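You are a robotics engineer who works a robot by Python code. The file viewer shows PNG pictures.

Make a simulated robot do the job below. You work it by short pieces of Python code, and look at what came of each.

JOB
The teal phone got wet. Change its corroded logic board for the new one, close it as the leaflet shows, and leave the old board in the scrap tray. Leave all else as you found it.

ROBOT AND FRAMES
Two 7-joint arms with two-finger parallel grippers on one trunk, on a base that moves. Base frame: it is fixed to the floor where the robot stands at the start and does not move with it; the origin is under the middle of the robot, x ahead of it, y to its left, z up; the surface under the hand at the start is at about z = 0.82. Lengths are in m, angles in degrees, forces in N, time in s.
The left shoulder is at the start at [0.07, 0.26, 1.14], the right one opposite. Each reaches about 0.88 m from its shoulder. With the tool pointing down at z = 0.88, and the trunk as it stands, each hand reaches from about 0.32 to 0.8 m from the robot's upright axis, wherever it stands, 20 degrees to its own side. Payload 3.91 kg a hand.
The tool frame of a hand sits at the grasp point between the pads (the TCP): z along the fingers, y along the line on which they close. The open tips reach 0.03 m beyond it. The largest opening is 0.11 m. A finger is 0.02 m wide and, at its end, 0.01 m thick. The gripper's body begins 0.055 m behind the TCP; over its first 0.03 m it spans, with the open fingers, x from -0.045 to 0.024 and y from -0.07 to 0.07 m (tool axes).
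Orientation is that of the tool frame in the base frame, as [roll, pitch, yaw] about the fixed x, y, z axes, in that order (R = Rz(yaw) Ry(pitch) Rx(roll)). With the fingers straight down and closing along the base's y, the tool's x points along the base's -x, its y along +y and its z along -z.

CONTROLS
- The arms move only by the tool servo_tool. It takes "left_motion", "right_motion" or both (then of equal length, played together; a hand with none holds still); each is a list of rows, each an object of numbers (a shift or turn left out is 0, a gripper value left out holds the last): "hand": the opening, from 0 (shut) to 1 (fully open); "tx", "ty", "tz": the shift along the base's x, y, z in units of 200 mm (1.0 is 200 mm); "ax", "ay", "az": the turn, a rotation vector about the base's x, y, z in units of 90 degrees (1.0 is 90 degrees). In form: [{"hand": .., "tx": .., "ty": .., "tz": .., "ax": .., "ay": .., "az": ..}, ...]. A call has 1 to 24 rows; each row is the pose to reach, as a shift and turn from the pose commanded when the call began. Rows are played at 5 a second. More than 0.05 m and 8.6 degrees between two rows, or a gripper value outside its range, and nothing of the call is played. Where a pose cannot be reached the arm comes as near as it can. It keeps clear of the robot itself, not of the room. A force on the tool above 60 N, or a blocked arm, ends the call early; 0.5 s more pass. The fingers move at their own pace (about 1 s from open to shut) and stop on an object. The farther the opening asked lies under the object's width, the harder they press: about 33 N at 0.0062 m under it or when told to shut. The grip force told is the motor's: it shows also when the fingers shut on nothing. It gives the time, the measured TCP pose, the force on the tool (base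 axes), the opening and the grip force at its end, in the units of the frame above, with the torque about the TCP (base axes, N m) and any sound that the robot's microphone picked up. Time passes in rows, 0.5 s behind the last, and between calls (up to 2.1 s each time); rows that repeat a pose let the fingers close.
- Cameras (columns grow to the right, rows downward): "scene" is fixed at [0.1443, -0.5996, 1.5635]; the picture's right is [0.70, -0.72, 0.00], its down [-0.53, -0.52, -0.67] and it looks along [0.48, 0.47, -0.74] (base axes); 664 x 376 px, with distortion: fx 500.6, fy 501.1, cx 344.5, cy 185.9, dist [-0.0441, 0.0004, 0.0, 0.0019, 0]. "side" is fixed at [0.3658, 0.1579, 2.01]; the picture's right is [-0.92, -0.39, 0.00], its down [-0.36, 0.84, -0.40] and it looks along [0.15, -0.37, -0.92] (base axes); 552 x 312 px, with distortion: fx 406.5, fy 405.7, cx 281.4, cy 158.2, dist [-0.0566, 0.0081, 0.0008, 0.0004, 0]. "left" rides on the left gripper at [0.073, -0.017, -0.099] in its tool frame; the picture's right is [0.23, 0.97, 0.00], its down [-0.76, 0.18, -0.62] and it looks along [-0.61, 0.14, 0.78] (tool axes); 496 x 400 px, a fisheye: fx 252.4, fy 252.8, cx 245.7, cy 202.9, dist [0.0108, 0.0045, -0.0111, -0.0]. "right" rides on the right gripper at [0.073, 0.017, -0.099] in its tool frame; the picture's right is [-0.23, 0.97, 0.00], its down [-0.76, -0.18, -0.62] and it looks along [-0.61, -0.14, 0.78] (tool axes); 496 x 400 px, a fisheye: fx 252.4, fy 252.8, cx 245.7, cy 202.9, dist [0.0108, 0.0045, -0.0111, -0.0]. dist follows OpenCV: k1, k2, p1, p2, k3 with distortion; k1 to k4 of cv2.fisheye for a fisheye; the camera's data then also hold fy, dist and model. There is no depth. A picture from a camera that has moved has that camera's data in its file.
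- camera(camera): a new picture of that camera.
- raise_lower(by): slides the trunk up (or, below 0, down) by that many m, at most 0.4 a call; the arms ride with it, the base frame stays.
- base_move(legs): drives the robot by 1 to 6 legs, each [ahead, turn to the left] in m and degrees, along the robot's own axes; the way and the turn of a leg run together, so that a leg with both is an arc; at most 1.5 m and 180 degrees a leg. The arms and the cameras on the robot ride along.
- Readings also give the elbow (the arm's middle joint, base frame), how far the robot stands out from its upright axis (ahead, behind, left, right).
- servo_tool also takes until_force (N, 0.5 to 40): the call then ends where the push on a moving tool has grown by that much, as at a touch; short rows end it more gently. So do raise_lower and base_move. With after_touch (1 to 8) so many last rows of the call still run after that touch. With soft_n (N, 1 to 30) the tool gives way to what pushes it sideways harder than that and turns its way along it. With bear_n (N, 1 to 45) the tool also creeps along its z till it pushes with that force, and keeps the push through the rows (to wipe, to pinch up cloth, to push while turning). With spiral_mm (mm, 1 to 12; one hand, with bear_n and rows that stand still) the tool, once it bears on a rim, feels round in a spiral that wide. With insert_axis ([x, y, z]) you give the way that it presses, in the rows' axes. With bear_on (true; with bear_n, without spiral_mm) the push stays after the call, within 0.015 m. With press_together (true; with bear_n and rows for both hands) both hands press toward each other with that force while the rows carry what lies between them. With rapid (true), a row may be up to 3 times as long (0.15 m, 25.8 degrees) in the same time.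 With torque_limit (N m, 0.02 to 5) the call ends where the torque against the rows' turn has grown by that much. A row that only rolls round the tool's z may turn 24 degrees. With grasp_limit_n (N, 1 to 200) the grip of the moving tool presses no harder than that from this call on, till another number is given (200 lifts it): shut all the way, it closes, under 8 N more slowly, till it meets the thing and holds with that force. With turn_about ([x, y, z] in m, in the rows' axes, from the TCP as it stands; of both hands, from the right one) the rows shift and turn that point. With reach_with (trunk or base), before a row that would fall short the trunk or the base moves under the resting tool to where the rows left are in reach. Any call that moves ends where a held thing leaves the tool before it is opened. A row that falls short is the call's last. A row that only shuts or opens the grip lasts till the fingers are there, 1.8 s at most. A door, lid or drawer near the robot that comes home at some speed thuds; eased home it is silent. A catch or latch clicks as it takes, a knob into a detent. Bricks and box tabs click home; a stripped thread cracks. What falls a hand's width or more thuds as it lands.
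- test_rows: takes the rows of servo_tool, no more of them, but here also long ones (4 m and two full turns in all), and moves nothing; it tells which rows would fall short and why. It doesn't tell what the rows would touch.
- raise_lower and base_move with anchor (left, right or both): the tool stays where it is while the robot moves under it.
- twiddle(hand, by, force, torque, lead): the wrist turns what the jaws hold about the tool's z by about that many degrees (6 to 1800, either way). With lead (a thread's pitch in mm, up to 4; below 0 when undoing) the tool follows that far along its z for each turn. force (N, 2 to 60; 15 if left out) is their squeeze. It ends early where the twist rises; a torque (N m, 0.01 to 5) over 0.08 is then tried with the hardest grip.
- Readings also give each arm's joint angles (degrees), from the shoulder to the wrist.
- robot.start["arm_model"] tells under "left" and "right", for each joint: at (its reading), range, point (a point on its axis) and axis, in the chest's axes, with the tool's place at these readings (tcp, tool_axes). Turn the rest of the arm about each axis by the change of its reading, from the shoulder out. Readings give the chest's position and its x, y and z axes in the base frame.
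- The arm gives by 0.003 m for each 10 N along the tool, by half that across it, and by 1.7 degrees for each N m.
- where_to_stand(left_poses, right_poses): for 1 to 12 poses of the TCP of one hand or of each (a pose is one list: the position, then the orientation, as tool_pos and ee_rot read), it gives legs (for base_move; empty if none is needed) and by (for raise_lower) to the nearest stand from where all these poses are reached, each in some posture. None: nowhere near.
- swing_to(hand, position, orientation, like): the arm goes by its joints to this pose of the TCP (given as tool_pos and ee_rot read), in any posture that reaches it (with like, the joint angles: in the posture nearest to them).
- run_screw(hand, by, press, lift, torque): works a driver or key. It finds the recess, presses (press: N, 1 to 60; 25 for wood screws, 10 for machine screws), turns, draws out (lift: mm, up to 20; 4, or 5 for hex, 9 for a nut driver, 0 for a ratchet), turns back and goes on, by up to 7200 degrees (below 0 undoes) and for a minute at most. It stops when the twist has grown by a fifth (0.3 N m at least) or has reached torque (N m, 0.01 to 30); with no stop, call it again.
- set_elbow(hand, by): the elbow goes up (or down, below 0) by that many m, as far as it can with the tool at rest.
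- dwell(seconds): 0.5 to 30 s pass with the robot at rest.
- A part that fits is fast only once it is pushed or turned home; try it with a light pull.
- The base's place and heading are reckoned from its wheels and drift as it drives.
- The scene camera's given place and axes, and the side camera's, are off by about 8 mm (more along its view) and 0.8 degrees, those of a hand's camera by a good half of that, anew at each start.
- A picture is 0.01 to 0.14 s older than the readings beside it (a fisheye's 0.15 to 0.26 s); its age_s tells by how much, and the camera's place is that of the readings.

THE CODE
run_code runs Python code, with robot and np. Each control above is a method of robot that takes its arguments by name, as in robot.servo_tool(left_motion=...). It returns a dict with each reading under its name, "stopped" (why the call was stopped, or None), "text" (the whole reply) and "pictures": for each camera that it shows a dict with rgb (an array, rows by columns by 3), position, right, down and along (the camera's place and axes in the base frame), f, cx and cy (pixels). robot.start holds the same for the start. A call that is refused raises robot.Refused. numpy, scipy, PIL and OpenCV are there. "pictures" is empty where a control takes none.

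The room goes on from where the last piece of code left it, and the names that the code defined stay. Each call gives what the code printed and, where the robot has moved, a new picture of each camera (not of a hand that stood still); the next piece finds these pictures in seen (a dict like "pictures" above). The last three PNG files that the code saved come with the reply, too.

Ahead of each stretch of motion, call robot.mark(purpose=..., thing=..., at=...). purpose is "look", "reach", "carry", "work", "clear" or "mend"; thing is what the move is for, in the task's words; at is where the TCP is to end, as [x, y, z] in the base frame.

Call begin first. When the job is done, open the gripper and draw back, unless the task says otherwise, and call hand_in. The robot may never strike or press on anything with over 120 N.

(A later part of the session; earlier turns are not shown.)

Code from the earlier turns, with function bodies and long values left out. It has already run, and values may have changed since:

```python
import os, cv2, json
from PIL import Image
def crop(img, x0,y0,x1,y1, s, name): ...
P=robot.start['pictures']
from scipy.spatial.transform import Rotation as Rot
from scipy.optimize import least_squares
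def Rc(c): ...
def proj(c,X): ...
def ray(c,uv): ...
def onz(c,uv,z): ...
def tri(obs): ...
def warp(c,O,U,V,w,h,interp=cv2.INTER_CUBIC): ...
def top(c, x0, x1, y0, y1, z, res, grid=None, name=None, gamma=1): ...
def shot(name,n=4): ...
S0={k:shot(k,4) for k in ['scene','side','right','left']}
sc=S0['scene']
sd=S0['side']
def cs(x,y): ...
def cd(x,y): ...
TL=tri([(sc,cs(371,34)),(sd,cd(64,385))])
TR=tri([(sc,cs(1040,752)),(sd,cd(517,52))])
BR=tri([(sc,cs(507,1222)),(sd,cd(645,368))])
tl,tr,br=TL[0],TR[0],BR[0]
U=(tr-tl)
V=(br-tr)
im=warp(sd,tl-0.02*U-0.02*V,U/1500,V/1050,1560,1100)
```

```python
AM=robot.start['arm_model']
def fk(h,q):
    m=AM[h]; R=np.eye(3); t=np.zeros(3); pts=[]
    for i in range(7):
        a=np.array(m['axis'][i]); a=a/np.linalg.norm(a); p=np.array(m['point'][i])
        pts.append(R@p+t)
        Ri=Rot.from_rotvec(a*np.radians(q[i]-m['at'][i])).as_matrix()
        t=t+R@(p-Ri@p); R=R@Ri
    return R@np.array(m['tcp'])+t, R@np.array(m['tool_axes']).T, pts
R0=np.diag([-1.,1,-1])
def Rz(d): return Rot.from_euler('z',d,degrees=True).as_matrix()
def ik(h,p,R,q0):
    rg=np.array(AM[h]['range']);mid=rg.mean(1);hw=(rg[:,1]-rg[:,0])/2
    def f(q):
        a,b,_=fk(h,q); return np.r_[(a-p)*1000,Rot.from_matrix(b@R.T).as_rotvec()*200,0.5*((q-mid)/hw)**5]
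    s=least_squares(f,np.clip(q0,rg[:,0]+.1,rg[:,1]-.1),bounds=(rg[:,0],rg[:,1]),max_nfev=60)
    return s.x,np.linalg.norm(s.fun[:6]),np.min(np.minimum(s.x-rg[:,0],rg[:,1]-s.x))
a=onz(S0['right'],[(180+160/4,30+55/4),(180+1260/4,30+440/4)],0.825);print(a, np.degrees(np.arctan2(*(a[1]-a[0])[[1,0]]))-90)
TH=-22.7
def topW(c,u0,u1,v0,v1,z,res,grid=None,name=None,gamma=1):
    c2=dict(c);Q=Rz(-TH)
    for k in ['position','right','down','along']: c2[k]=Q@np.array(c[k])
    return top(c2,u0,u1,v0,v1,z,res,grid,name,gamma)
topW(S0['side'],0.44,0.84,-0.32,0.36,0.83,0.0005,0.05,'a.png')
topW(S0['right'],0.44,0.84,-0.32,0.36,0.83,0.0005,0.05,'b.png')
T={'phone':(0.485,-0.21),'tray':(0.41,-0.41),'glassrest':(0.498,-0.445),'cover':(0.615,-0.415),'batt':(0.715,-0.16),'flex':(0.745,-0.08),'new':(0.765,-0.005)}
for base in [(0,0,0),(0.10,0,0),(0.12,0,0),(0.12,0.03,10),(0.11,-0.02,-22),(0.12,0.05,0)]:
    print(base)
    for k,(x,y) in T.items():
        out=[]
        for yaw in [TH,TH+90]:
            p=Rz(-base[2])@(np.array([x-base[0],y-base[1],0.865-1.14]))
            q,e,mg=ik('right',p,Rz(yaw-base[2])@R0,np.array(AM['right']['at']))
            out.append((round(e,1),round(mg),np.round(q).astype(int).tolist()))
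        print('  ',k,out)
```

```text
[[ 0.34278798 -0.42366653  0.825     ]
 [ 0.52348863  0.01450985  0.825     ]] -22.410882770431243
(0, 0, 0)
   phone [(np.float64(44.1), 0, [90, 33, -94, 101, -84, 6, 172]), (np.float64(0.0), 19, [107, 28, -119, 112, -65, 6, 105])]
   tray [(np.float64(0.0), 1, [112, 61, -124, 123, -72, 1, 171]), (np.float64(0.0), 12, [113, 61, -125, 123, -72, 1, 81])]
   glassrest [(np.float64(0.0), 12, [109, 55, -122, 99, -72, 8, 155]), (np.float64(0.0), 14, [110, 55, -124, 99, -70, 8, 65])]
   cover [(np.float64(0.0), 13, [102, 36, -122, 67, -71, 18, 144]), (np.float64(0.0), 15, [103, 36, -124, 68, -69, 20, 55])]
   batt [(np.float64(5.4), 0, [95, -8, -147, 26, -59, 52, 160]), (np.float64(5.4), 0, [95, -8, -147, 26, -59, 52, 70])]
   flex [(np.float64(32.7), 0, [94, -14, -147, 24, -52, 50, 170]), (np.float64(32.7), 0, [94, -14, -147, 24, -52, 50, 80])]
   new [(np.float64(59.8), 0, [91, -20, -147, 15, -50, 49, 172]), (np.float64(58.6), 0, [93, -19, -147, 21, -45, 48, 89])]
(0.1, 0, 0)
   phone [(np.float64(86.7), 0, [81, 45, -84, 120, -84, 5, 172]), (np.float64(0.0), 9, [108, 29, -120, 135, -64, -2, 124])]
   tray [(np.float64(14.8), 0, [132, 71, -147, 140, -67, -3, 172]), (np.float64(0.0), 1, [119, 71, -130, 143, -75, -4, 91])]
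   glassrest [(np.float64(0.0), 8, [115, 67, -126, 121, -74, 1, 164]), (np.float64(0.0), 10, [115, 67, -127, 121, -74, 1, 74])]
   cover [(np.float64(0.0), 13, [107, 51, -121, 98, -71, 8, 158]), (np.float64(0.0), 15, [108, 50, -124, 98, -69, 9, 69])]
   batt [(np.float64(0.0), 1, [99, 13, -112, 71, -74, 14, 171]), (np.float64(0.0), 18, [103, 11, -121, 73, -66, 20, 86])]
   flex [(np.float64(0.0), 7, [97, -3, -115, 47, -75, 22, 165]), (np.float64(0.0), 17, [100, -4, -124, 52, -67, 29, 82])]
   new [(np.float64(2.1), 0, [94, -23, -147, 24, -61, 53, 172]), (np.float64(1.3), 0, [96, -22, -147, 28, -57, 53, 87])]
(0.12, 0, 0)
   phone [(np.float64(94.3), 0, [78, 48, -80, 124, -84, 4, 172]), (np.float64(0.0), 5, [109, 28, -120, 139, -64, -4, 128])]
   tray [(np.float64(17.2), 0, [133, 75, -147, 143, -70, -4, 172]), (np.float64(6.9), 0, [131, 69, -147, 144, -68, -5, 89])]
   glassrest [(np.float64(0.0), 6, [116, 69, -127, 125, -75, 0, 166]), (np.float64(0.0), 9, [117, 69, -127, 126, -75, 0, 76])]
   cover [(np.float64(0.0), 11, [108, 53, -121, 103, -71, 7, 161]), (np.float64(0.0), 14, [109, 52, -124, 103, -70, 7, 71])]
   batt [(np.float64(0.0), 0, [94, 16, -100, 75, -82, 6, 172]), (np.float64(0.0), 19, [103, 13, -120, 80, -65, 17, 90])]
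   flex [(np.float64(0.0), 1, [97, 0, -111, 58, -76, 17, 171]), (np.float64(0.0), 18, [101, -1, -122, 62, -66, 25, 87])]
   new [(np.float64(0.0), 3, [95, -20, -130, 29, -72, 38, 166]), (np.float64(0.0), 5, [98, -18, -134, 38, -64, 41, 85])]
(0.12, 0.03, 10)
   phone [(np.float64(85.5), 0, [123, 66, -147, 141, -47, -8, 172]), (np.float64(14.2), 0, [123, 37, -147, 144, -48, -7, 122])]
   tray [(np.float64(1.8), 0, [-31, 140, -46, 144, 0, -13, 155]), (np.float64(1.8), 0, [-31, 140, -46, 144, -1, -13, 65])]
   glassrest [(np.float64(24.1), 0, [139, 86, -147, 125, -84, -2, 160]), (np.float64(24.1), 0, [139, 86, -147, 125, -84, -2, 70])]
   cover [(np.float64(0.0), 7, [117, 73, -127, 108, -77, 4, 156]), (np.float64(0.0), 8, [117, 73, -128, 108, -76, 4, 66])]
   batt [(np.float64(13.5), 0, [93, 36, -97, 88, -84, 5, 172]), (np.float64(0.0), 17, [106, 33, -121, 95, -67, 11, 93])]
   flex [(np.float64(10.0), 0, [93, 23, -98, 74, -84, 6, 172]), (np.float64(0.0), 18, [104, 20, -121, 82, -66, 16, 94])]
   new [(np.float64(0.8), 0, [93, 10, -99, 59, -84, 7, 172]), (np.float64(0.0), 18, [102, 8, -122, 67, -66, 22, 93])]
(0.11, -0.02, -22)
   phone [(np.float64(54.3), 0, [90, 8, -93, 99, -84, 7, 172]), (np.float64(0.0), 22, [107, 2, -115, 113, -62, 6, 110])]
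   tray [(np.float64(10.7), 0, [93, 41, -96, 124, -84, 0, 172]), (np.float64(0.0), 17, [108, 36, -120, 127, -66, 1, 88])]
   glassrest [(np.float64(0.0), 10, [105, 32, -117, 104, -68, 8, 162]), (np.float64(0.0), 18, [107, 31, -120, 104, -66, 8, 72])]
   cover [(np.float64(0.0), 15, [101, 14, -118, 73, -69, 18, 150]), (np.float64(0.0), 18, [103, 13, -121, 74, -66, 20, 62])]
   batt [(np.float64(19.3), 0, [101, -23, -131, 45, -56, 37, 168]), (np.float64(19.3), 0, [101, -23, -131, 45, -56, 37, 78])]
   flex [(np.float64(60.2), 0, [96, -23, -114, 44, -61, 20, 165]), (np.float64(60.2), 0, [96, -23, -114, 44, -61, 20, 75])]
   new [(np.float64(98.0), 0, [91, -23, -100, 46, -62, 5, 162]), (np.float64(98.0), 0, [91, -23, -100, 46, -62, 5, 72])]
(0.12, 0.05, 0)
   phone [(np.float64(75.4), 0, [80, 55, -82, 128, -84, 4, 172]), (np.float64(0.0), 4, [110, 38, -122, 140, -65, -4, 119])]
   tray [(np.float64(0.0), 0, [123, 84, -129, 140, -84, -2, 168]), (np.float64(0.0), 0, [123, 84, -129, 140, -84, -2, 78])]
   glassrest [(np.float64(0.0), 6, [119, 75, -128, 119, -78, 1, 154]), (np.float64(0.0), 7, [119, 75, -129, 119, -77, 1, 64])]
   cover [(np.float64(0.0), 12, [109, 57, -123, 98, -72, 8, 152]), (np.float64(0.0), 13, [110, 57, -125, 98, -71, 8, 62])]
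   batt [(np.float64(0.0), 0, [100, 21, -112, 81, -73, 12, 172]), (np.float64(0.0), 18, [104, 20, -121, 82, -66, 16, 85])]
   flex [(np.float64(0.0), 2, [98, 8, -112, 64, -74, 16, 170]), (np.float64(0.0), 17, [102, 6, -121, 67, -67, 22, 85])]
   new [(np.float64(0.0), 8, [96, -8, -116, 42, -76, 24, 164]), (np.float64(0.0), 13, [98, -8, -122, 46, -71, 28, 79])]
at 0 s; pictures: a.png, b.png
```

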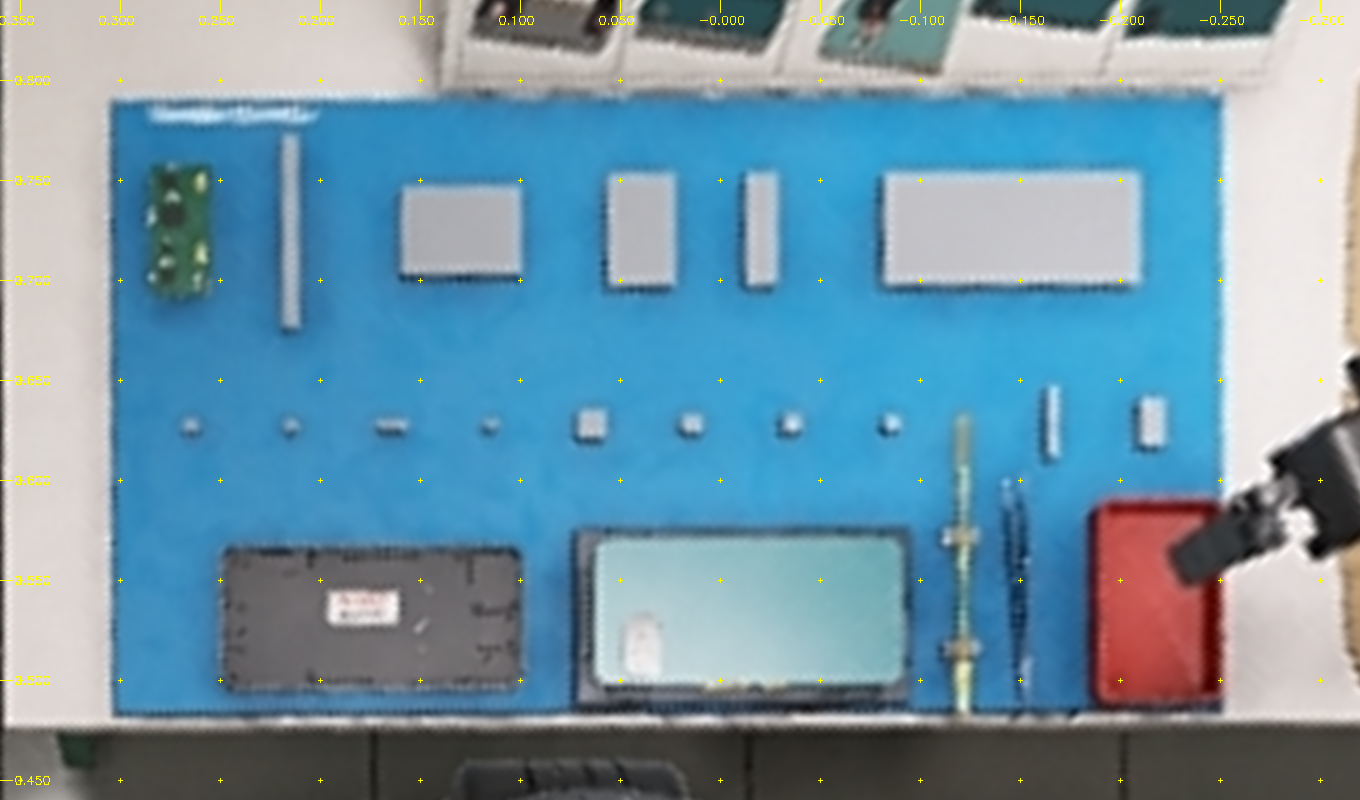

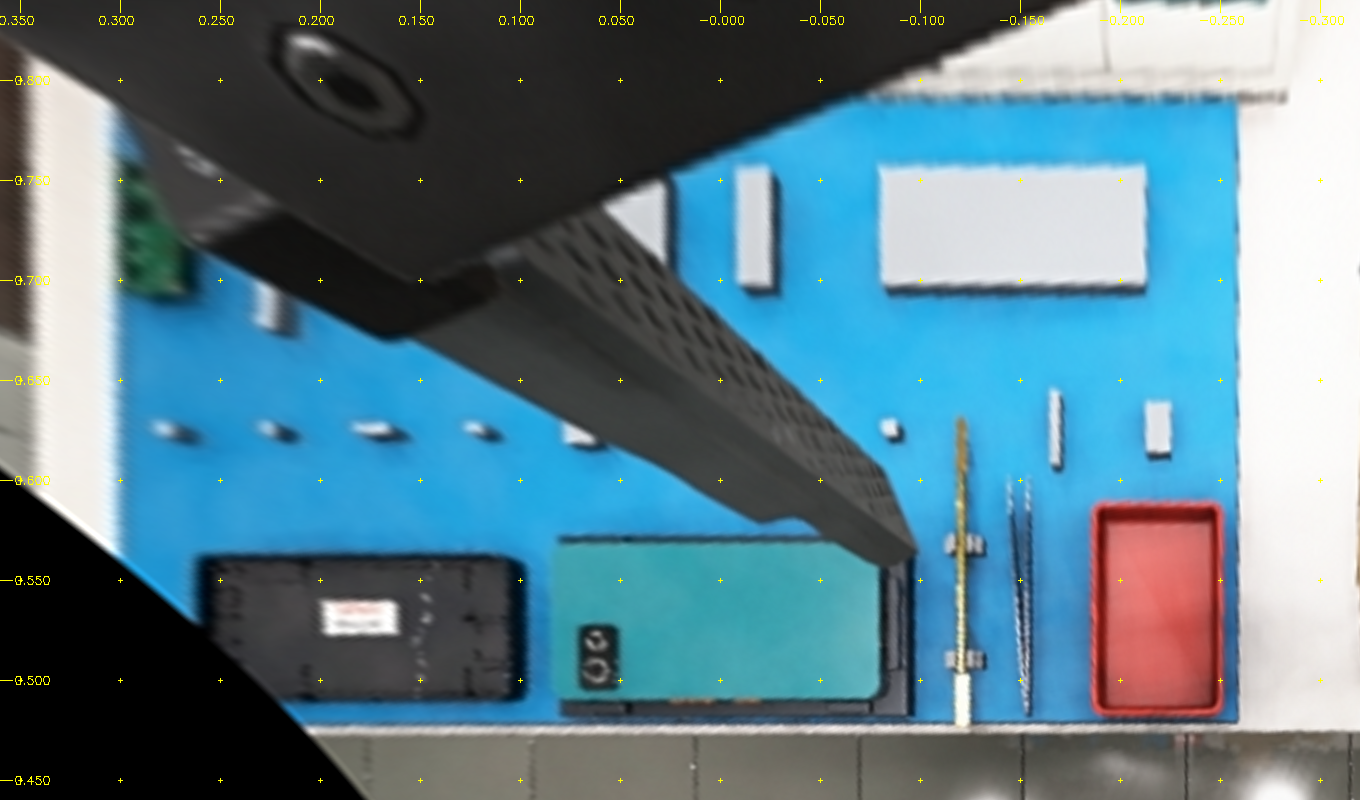

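```python
def W2B(u,v,z=0): return Rz(TH)@np.array([u,v,z])
TW={'ph_top':(0.52,0.045,[90,180]),'ph_bot':(0.535,-0.075,[90,180]),'tray':(0.545,-0.22,[90]),'glassrest':(0.63,-0.218,[180]),'cover':(0.725,-0.145,[90]),'batt':(0.725,0.13,[90]),'flex':(0.725,0.215,[180]),'new':(0.725,0.27,[90,180])}
def ev(base,zc=1.14,verbose=False):
    res=[]
    for k,(u,v,ys) in TW.items():
        for yw in ys:
            X=W2B(u,v,0.865)
            p=Rz(-base[2])@(X-np.array([base[0],base[1],zc]))
            q0=np.array([105,30,-120,100,-68,8,190-yw])
            q,e,mg=ik('right',p,Rz(TH+yw-base[2])@R0,q0)
            res.append(mg-e)
            if verbose: print(k,yw,round(e,1),round(mg),np.round(q).astype(int))
    return np.round(res).astype(int)
for base in [(0.12,0,0),(0.13,0.0,0),(0.14,0,0),(0.13,0.03,0),(0.13,0.01,5),(0.12,0.012,10),(0.10,0.012,12),(0.12,0.05,-5),(0.13,0.07,-10),(0.15,0.09,-22)]:
    for zc in [1.14,1.2]:
        print(base,zc,round(float((Rz(-TH)@np.array([base[0],base[1],0]))[0]),3),ev(base,zc))
crop(S0['left']['rgb'],100,0,496,250,3,'a.png')
crop(S0['side']['rgb'],260,170,552,312,4,'b.png')
```

```text
(0.12, 0, 0) 1.14 0.111 [10 10  0  0 -1  9 14 19 17  8  8]
(0.12, 0, 0) 1.2 0.111 [15 15  5  5  5 13 17 19 18  6  6]
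(0.13, 0.0, 0) 1.14 0.12 [ 8  8 -4 -4 -7  9 14 19 18 11 11]
(0.13, 0.0, 0) 1.2 0.12 [13 13  3  3  3 13 16 19 18  9  9]
(0.14, 0, 0) 1.14 0.129 [  6   6 -11 -11 -13   8  14  19  18  13  13]
(0.14, 0, 0) 1.2 0.129 [11 11  1  1  1 13 16 19 18 12 12]
(0.13, 0.03, 0) 1.14 0.108 [ 6  6 -2 -2  1  7 13 19 18 16 16]
(0.13, 0.03, 0) 1.2 0.108 [11 11  4  4  7 12 16 19 18 15 15]
(0.13, 0.01, 5) 1.14 0.116 [  3   3 -19 -19 -15   2  12  18  18  17  17]
(0.13, 0.01, 5) 1.2 0.116 [ 7  7  0  0  1 10 15 19 19 18 18]
(0.12, 0.012, 10) 1.14 0.106 [  0   0 -27 -27 -35 -15   9  18  18  18  18]
(0.12, 0.012, 10) 1.2 0.106 [ 5  5 -7 -7  2  8 13 19 19 18 18]
(0.1, 0.012, 12) 1.14 0.088 [  2   2 -19 -19 -38 -20   8  17  18  17  17]
(0.1, 0.012, 12) 1.2 0.088 [ 7  7  0  0  4  9 13 18 18 18 18]
(0.12, 0.05, -5) 1.14 0.091 [13 13  6  6  8 11 15 18 17  6  6]
(0.12, 0.05, -5) 1.2 0.091 [17 17 11 11 12 14 17 19 17  4  4]
(0.13, 0.07, -10) 1.14 0.093 [15 15 10 10 10 12 15 18 14  1  1]
(0.13, 0.07, -10) 1.2 0.093 [19 19 14 14 13 15 17 18 12 -2 -2]
(0.15, 0.09, -22) 1.14 0.104 [ 22  22  19  19  15  16  17  13  -9 -34 -34]
(0.15, 0.09, -22) 1.2 0.104 [ 21  21  19  19  16  18  18  12 -12 -38 -38]
at 0 s; pictures: a.png, b.png
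```

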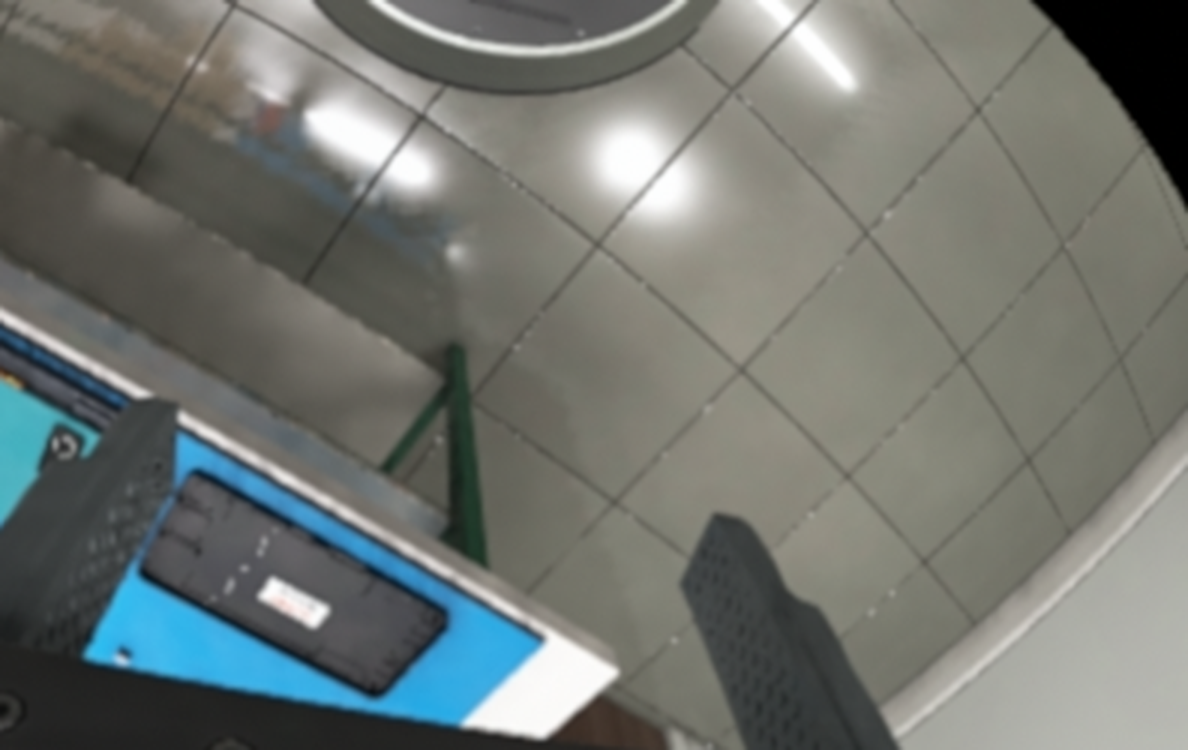

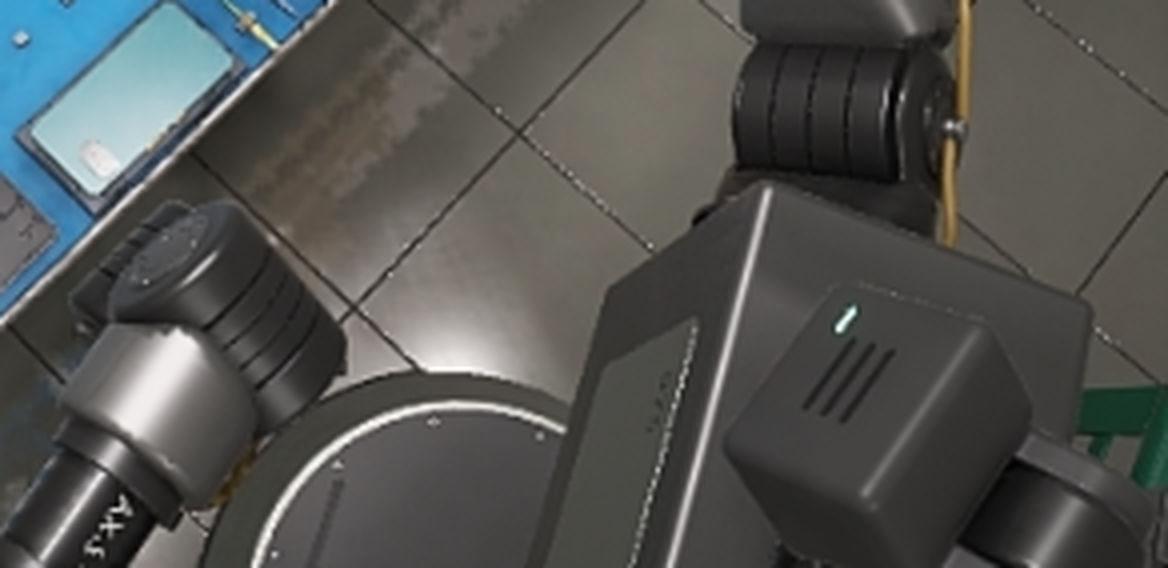

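```python
robot.mark(purpose='reach',thing='teal phone',at=[0.535,-0.41,1.088])
r=robot.raise_lower(by=0.07)
r=robot.base_move(legs=[[0.125,0]])
print(r['text'])
```

```text
time_s: 2.9
left_tool_pos: [0.5062, -0.0032, 1.1036]
left_ee_rot: [-179.9, 0.0, 179.9]
left_wrist_force: [-0.5, 0.9, -0.9]
left_ft_torque: [-0.01, -0.02, -0.02]
left_finger_gap: 0.1099
left_gripper_force: 0.1
left_joint angles: [115.1, 1.2, -86.3, 112.2, -83.8, 24.7, -156.8]
left_elbow: [0.5323, 0.2345, 1.3744]
right_tool_pos: [0.527, -0.4116, 1.088]
right_ee_rot: [180.0, 0.0, -180.0]
right_wrist_force: [-0.3, 0.2, 1.2]
right_ft_torque: [0.03, -0.04, 0.01]
right_finger_gap: 0.11
right_gripper_force: 0.1
right_joint angles: [137.8, 58.8, -125.2, 123.3, -83.7, 23.2, 148.4]
right_elbow: [0.3508, -0.5705, 1.3597]
trunk travel left (down, up): [-0.72, 0.22]
robot x, y, heading: [0.1216, -0.0025, 0.1]
stands out: [0.488, 0.284, 0.323, 0.649]
chest position: [0.1188, 0.0002, 1.2107]
chest axes: [[1.0, -0.0004, 0.0026], [0.0004, 1.0, 0.0001], [-0.0026, -0.0001, 1.0]]
at 3 s; pictures: scene, right, left, side
```

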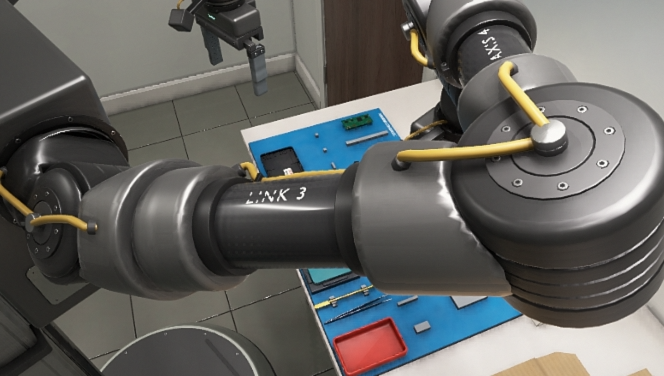

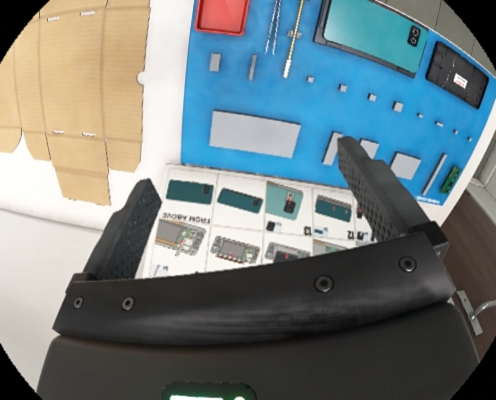

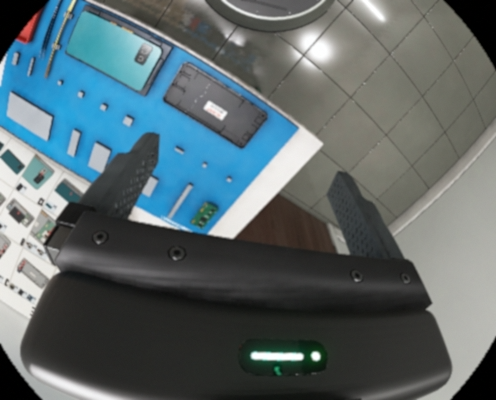

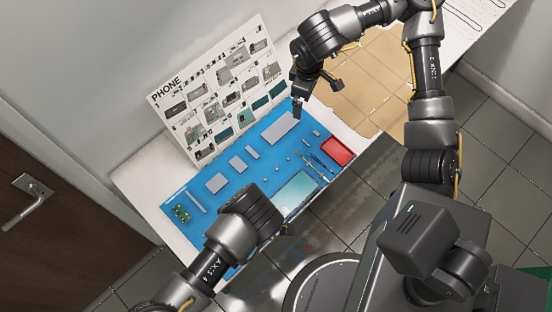

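```python
from scipy.interpolate import PchipInterpolator
QW=Rz(TH)   # W -> base
CMD={'right':[QW.T@np.array([0.527,-0.4112,1.088]),-TH,1.0],'left':[QW.T@np.array([0.5062,-0.003,1.1036]),-TH,1.0]}  # pos in W, yaw in W, opening
LOG=[];IM={}
def toW(c):
    c2=dict(c)
    for k in ['position','right','down','along']: c2[k]=QW.T@np.array(c[k])
    return c2
def snap(key,name='right',n=6):
    c=toW(shot(name,n)); c.pop('all'); c['cmd']=[np.array(CMD[name][0]),CMD[name][1],CMD[name][2]] if name in CMD else None
    c['read']=LAST; IM[key]=c; return c
LAST={k:v for k,v in r.items() if k!='pictures'}
def plan(h,wps,n=None,vmax=0.04,wmax=8.0,hold=0,ease=True):
    # wps: list of (u,v,z,yaw,gap_m) ; None keeps the last
    cur=np.r_[CMD[h][0],CMD[h][1],CMD[h][2]*0.11]; K=[cur]
    for w in wps:
        w=list(w)+[None]*(5-len(w)); K.append(np.array([K[-1][i] if w[i] is None else w[i] for i in range(5)],float))
    K=np.array(K); d=np.diff(K,axis=0)
    seg=np.maximum.reduce([np.linalg.norm(d[:,:3],axis=1)/vmax,np.abs(d[:,3])/wmax,np.abs(d[:,4])/0.03,np.full(len(d),0.5)])
    s=np.r_[0,np.cumsum(seg)]; f=PchipInterpolator(s,K,axis=0)
    N=n or max(1,int(np.ceil(s[-1]*(1.15 if ease else 1))))
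    while True:
        t=np.linspace(0,1,N+1)
        if ease: t=t-0.5*np.sin(2*np.pi*t)/(2*np.pi)*(1 if N>3 else 0)*0.6
        Y=f(t*s[-1]); dd=np.diff(Y,axis=0)
        if (np.linalg.norm(dd[:,:3],axis=1).max()<0.049 and np.abs(dd[:,3]).max()<8.5): break
        N+=1
    Y=Y[1:]
    if hold: Y=np.vstack([Y]+[Y[-1:]]*hold)
    return Y
def rows(h,Y):
    p0,y0,_=CMD[h]; out=[]
    for y in Y:
        t=QW@(y[:3]-p0)/0.2
        out.append(dict(hand=float(np.clip(y[4]/0.11,0,1)),tx=float(t[0]),ty=float(t[1]),tz=float(t[2]),az=float((y[3]-y0)/90)))
    return out
def rd(r,h='right'):
    p=QW.T@np.array(r[h+'_tool_pos']); R=QW.T@Rot.from_euler('xyz',r[h+'_ee_rot'],degrees=True).as_matrix()
    e=Rot.from_matrix(R@R0.T).as_euler('xyz',degrees=True)
    return p,e,QW.T@np.array(r[h+'_wrist_force'])
def rep(r,h='right'):
    p,e,F=rd(r,h)
    print(h[0],'t',r['time_s'],'W',np.round(p*1000,1),'cmd',np.round(CMD[h][0]*1000,1),round(CMD[h][1],1),'rot',np.round(e,1),'F',np.round(F,1),'T',r[h+'_ft_torque'],'gap',r[h+'_finger_gap'],'grip',r[h+'_gripper_force'],'stop',r['stopped'])
    known=('time_s','left_','right_','trunk','robot x','stands','chest')
    for l in r['text'].split('\n'):
        if not l.startswith(known) or 'mean' in l: print('   >',l)
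def play(Yr=None,Yl=None,quiet=False,**kw):
    global LAST
    N=len(Yr if Yr is not None else Yl)
    for i in range(0,N,24):
        a={}
        if Yr is not None: a['right_motion']=rows('right',Yr[i:i+24])
        if Yl is not None: a['left_motion']=rows('left',Yl[i:i+24])
        r=robot.servo_tool(**a,**kw)
        for h,Y in (('right',Yr),('left',Yl)):
            if Y is not None:
                y=Y[i:i+24][-1]; CMD[h]=[y[:3].copy(),float(y[3]),float(y[4]/0.11)]
        LAST={k:v for k,v in r.items() if k!='pictures'}
        LOG.append((dict(CMD),LAST,{k:{a:b for a,b in v.items() if a!='rgb'} for k,v in r['pictures'].items()}))
        if not quiet:
            if Yr is not None: rep(r,'right')
            if Yl is not None: rep(r,'left')
        if r['stopped']: break
    return r
def mark(purpose,thing,p): robot.mark(purpose=purpose,thing=thing,at=[round(float(x),4) for x in QW@np.array(p[:3],float)])
snap('r0'); snap('l0','left')
Yr=plan('right',[(0.535,0.0,0.98,90,0.07)],n=12)
pl=QW.T@np.array([0.47,0.20,1.08])
Yl=plan('left',[(*pl,None,None)],n=len(Yr))
print(len(Yr),len(Yl),pl)
print(robot.test_rows(right_motion=rows('right',Yr),left_motion=rows('left',Yl))['text'])
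```

```text
12 12 [0.35641169 0.36588346 1.08      ]
every row is in reach
at 3 s; pictures: scene, side
```

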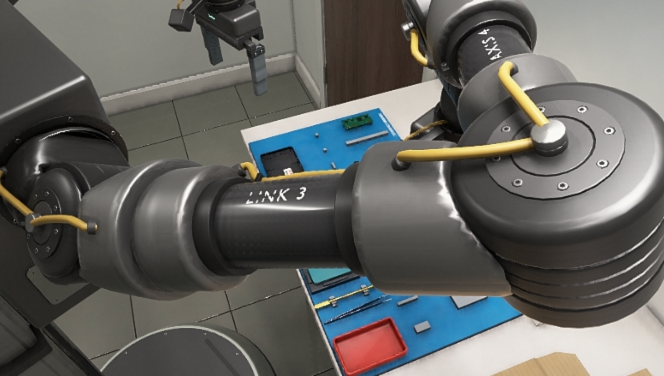

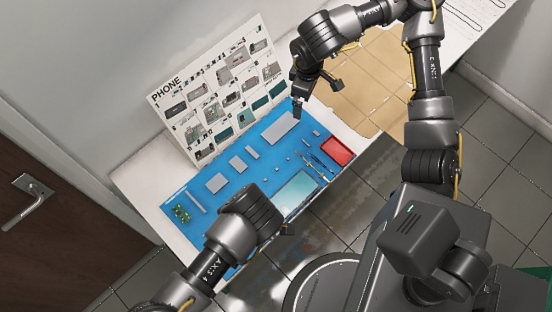

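```python
mark('reach','camera glass of the teal phone',Yr[-1])
r=play(Yr,Yl)
c=snap('r1'); snap('l1','left')
print(c['position'],Rc(c))
Image.fromarray(c['rgb']).resize((1488,1200),Image.LANCZOS).save('a.png')
top(c,0.46,0.80,-0.26,0.32,0.83,0.0004,0.05,'b.png')
```

```text
r t 6.1 W [538.5   2.5 979.3] cmd [535.   0. 980.] 90.0 rot [-0.2  0.2 90.3] F [ 0.1 -0.2 -0.3] T [-0.02, -0.01, -0.03] gap 0.07 grip 0.0 stop None
   > left joints allow a turn about the tool's z of: [10.0, -330.0]
   > right joints allow a turn about the tool's z of: [40.0, -300.0]
l t 6.1 W [ 357.   366.3 1079.1] cmd [ 356.4  365.9 1080. ] 22.7 rot [-0.1  0.1 22.6] F [0.6 0.2 0.5] T [-0.04, 0.0, -0.01] gap 0.1099 grip 0.1 stop None
   > left joints allow a turn about the tool's z of: [10.0, -330.0]
   > right joints allow a turn about the tool's z of: [40.0, -300.0]
[ 0.51998372 -0.07049589  1.0792    ] [[-0.9747667   0.22300612 -0.0017    ]
 [ 0.17404482  0.76556725  0.6194    ]
 [ 0.13947903  0.60358028 -0.7851    ]]
at 6 s; pictures: scene, right, left, side, a.png, b.png
```

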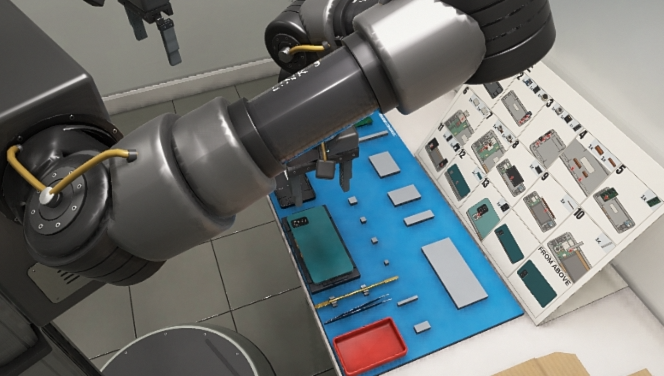

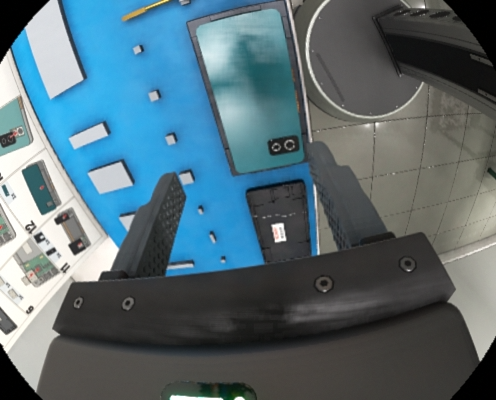

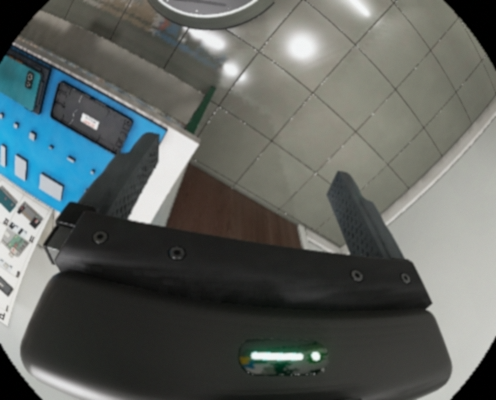

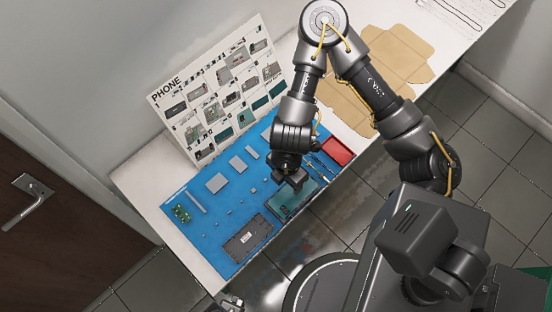

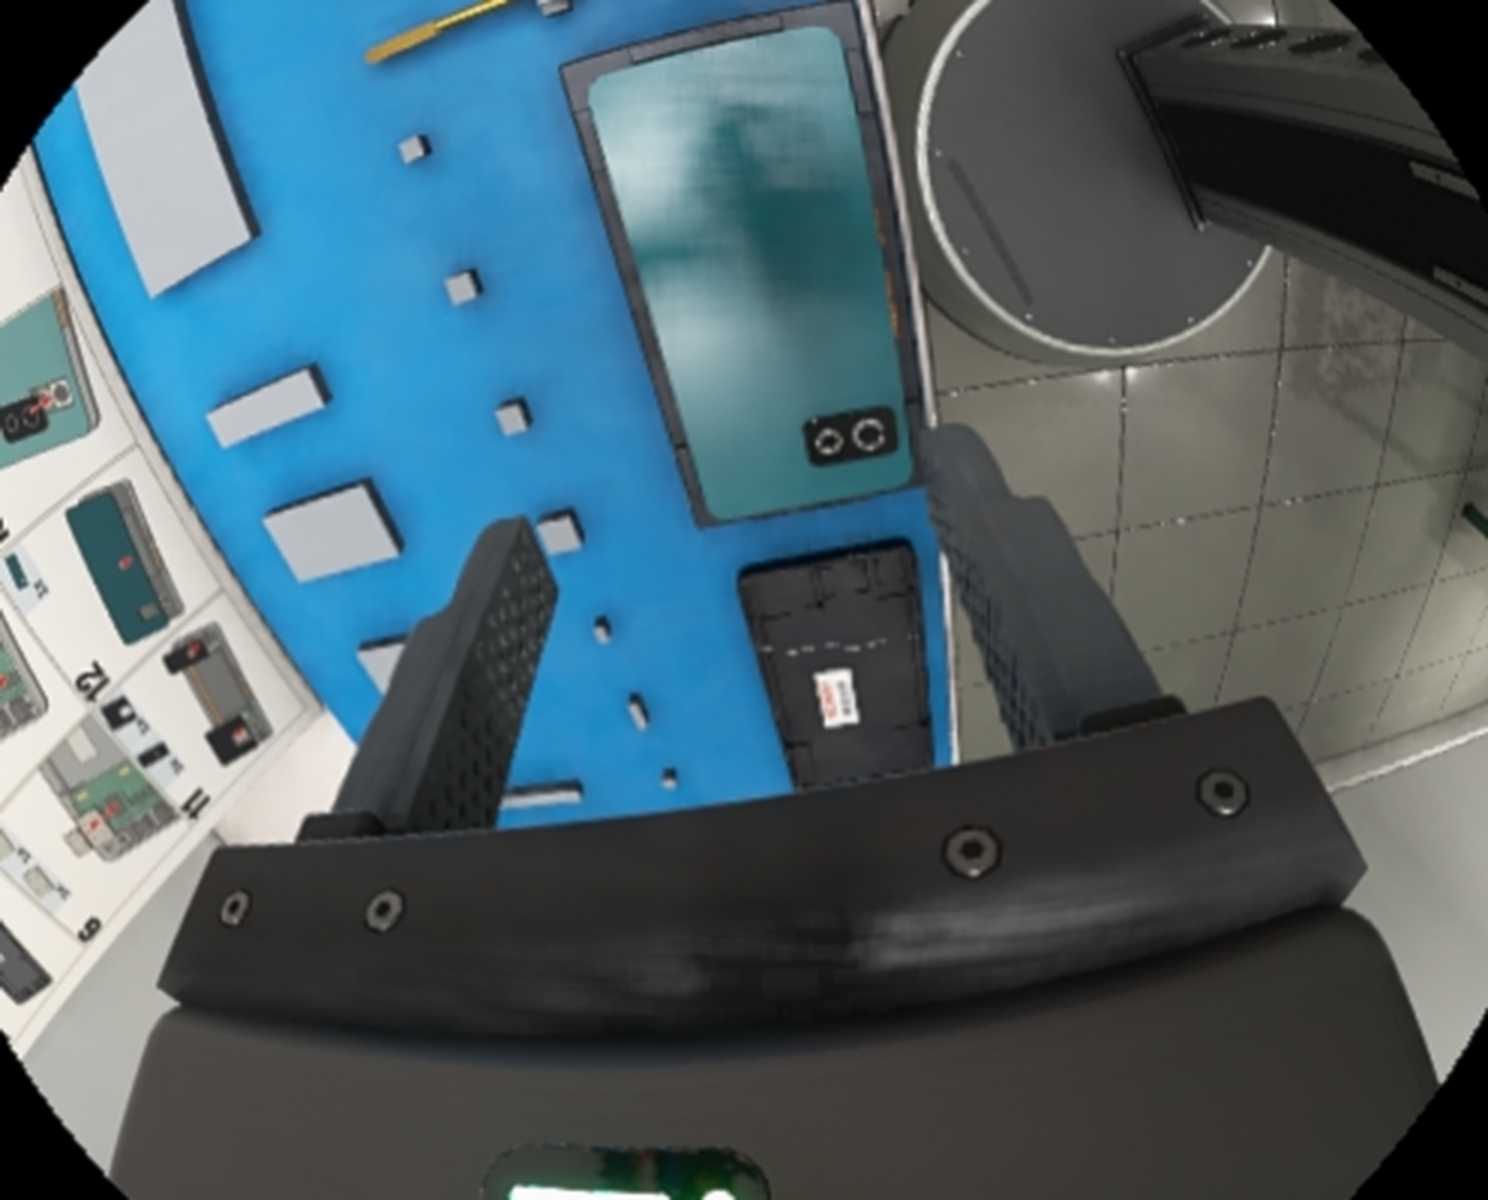

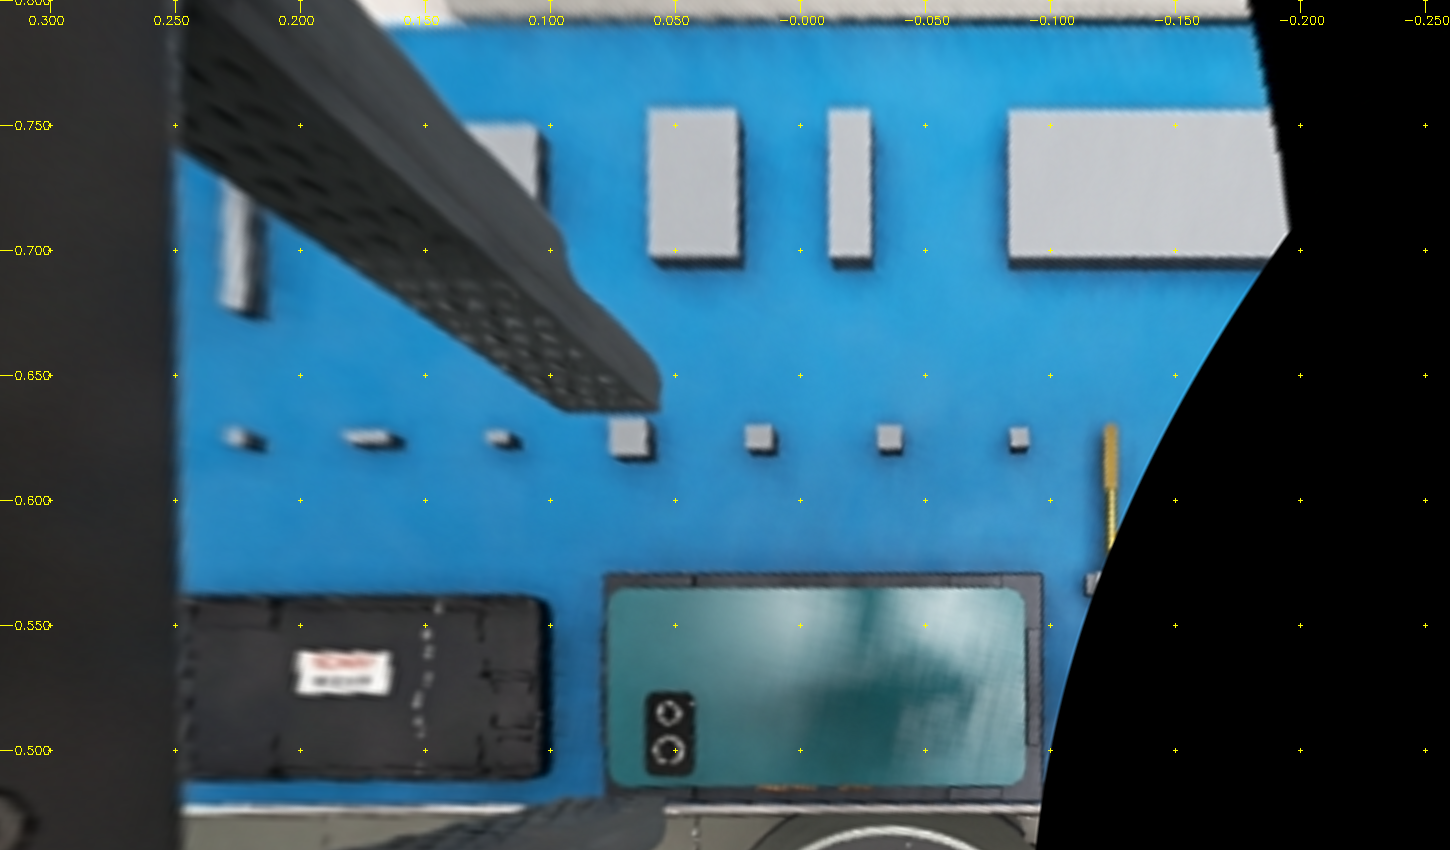

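```python
def multi(items,name,cols=2):
    ims=[i for i in items]; h=max(i.shape[0] for i in ims); w=max(i.shape[1] for i in ims)
    R_=int(np.ceil(len(ims)/cols)); M=np.zeros((R_*(h+4),cols*(w+4),3),np.uint8)
    for k,i in enumerate(ims): M[(k//cols)*(h+4):(k//cols)*(h+4)+i.shape[0],(k%cols)*(w+4):(k%cols)*(w+4)+i.shape[1]]=i
    Image.fromarray(M).save(name)
multi([top(IM[k],0.47,0.58,-0.11,0.09,0.846,0.00025,0.02,gamma=0.7) for k in ['r0','r1','l0','l1']],'a.png')
c=snap('sc1','scene',3)
crop(c['rgb'],265,185,385,305,9,'b.png')
```

```text
at 6 s; pictures: a.png, b.png
```

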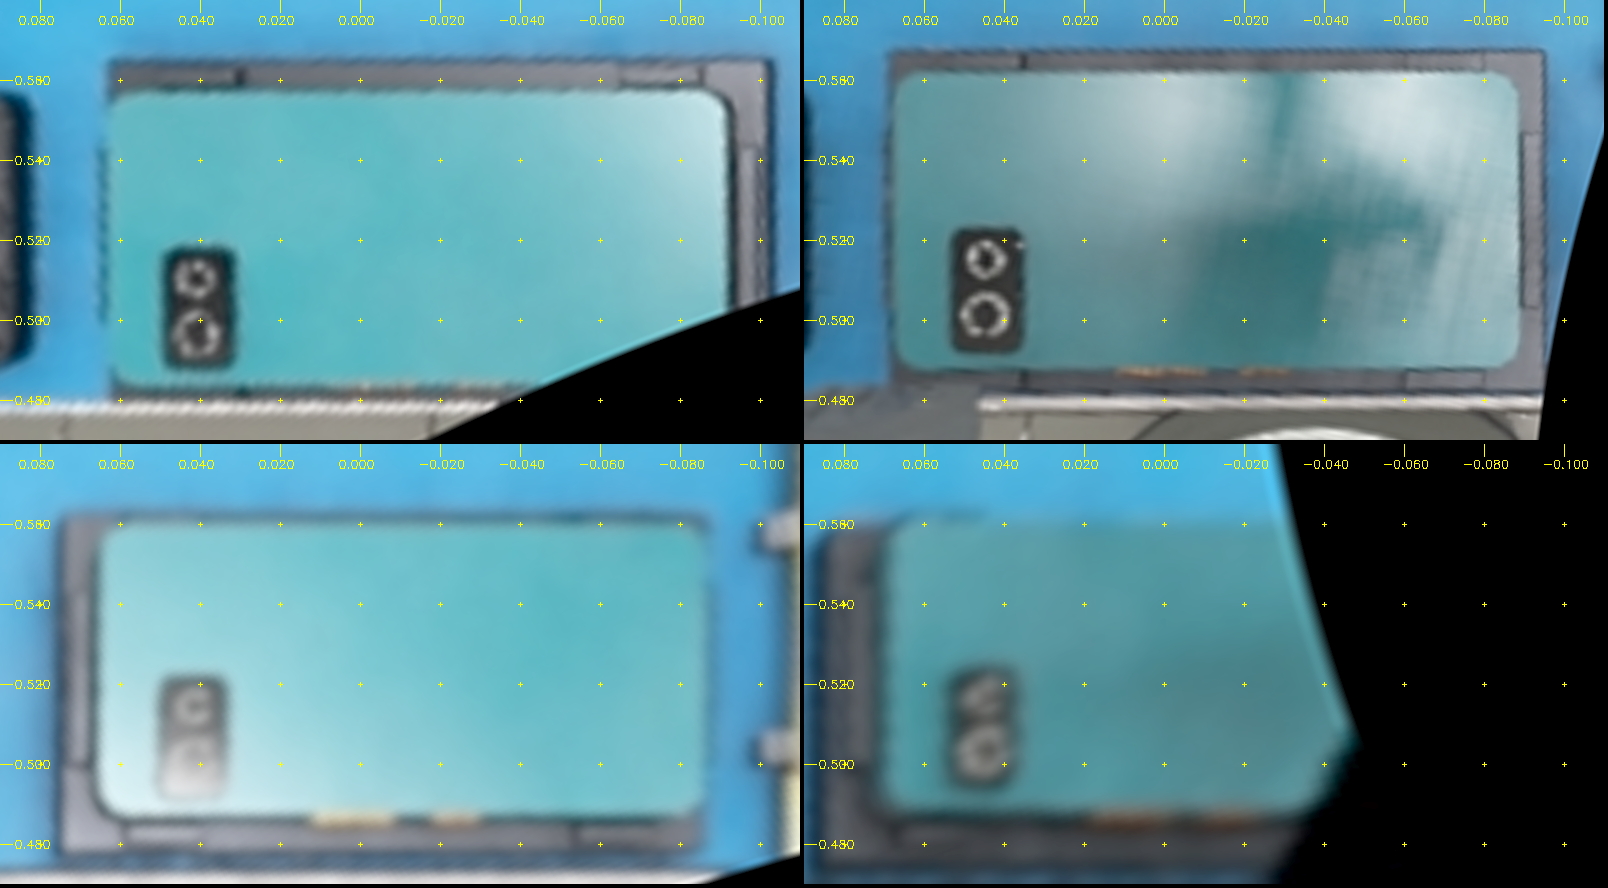

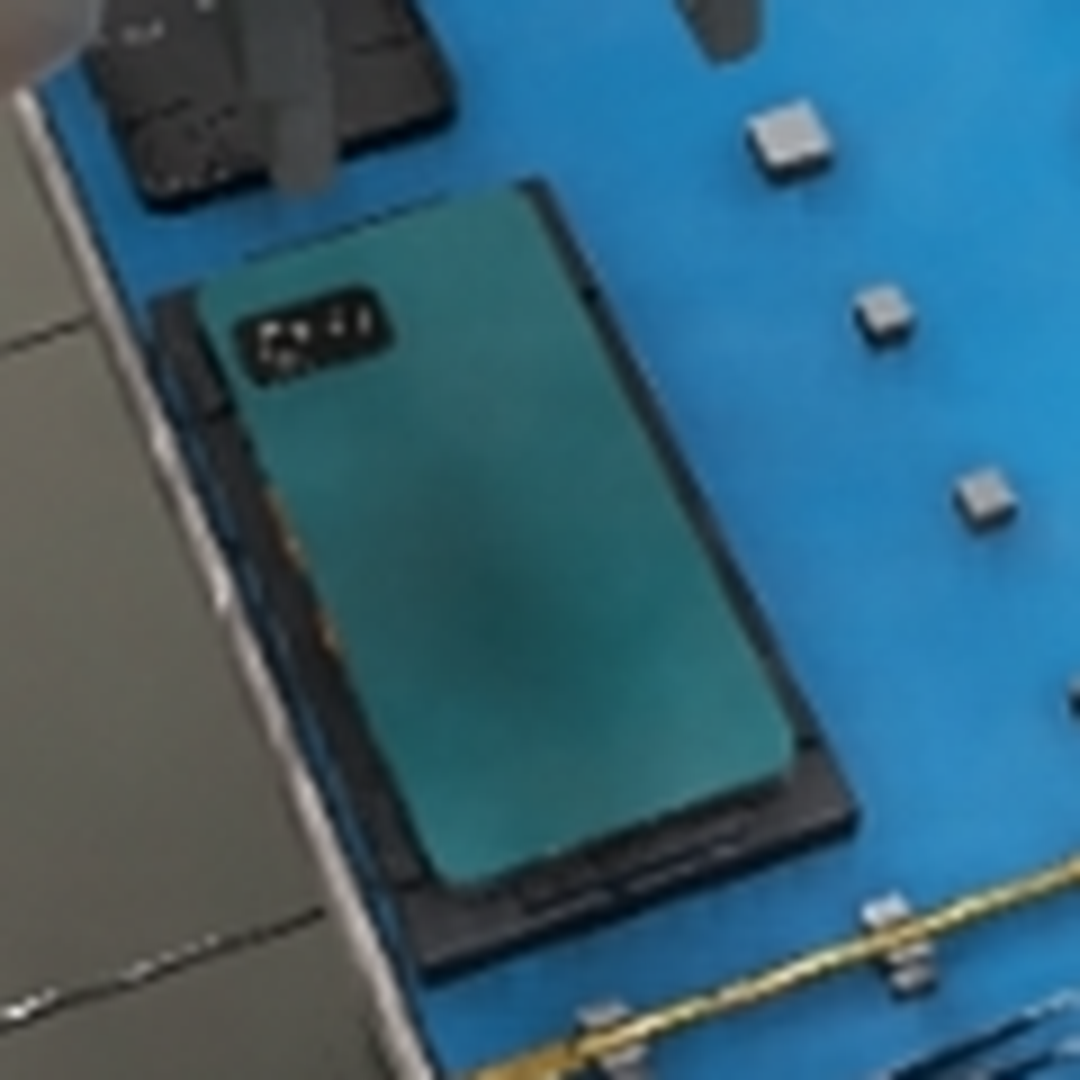

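```python
def zoom(img,x0,y0,w,h,s,gamma=1,ticks=10):
    M=np.array([[1/s,0,x0],[0,1/s,y0]],float)
    im=cv2.warpAffine(img,M,(int(w*s),int(h*s)),flags=cv2.INTER_CUBIC|cv2.WARP_INVERSE_MAP)
    im=np.ascontiguousarray((255*(im/255.)**gamma).astype(np.uint8))
    if ticks:
        for x in range(int(np.ceil(x0/ticks))*ticks,x0+w,ticks):
            cv2.putText(im,str(x),(int((x-x0)*s)-12,12),0,0.4,(255,255,0),1)
            for y in range(int(np.ceil(y0/ticks))*ticks,y0+h,ticks): cv2.drawMarker(im,(int((x-x0)*s),int((y-y0)*s)),(255,255,0),cv2.MARKER_CROSS,5,1)
        for y in range(int(np.ceil(y0/ticks))*ticks,y0+h,ticks): cv2.putText(im,str(y),(0,int((y-y0)*s)+4),0,0.4,(255,255,0),1)
    return im
multi([zoom(IM['r0']['rgb'],100,170,90,80,8,0.6),zoom(IM['r0']['rgb'],320,125,90,80,8,0.6),zoom(IM['r1']['rgb'],120,160,90,80,8,0.6),zoom(IM['r1']['rgb'],290,130,90,80,8,0.6)],'a.png')
multi([zoom(robot.start['pictures']['right']['rgb'],100,170,90,80,8,0.6),zoom(S0['right']['rgb'],320,125,90,80,8,0.6)],'b.png')
for k in ['r0','r1']:
    c=IM[k]; p,e,F=rd(c['read']); R=Rot.from_euler('xyz',e,degrees=True).as_matrix()@R0
    print(R.T@(c['position']-p), Rc(c)@R)
```

```text
[ 0.0724  0.0178 -0.098 ] [[-2.271e-01  9.739e-01  9.000e-04]
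 [-7.609e-01 -1.769e-01 -6.243e-01]
 [-6.078e-01 -1.424e-01  7.812e-01]]
[ 0.07323032  0.0185011  -0.09971017] [[-0.22811145  0.97358291 -0.00249471]
 [-0.76247869 -0.18022124 -0.62144003]
 [-0.60557854 -0.13990343  0.78348403]]
at 6 s; pictures: a.png, b.png
```

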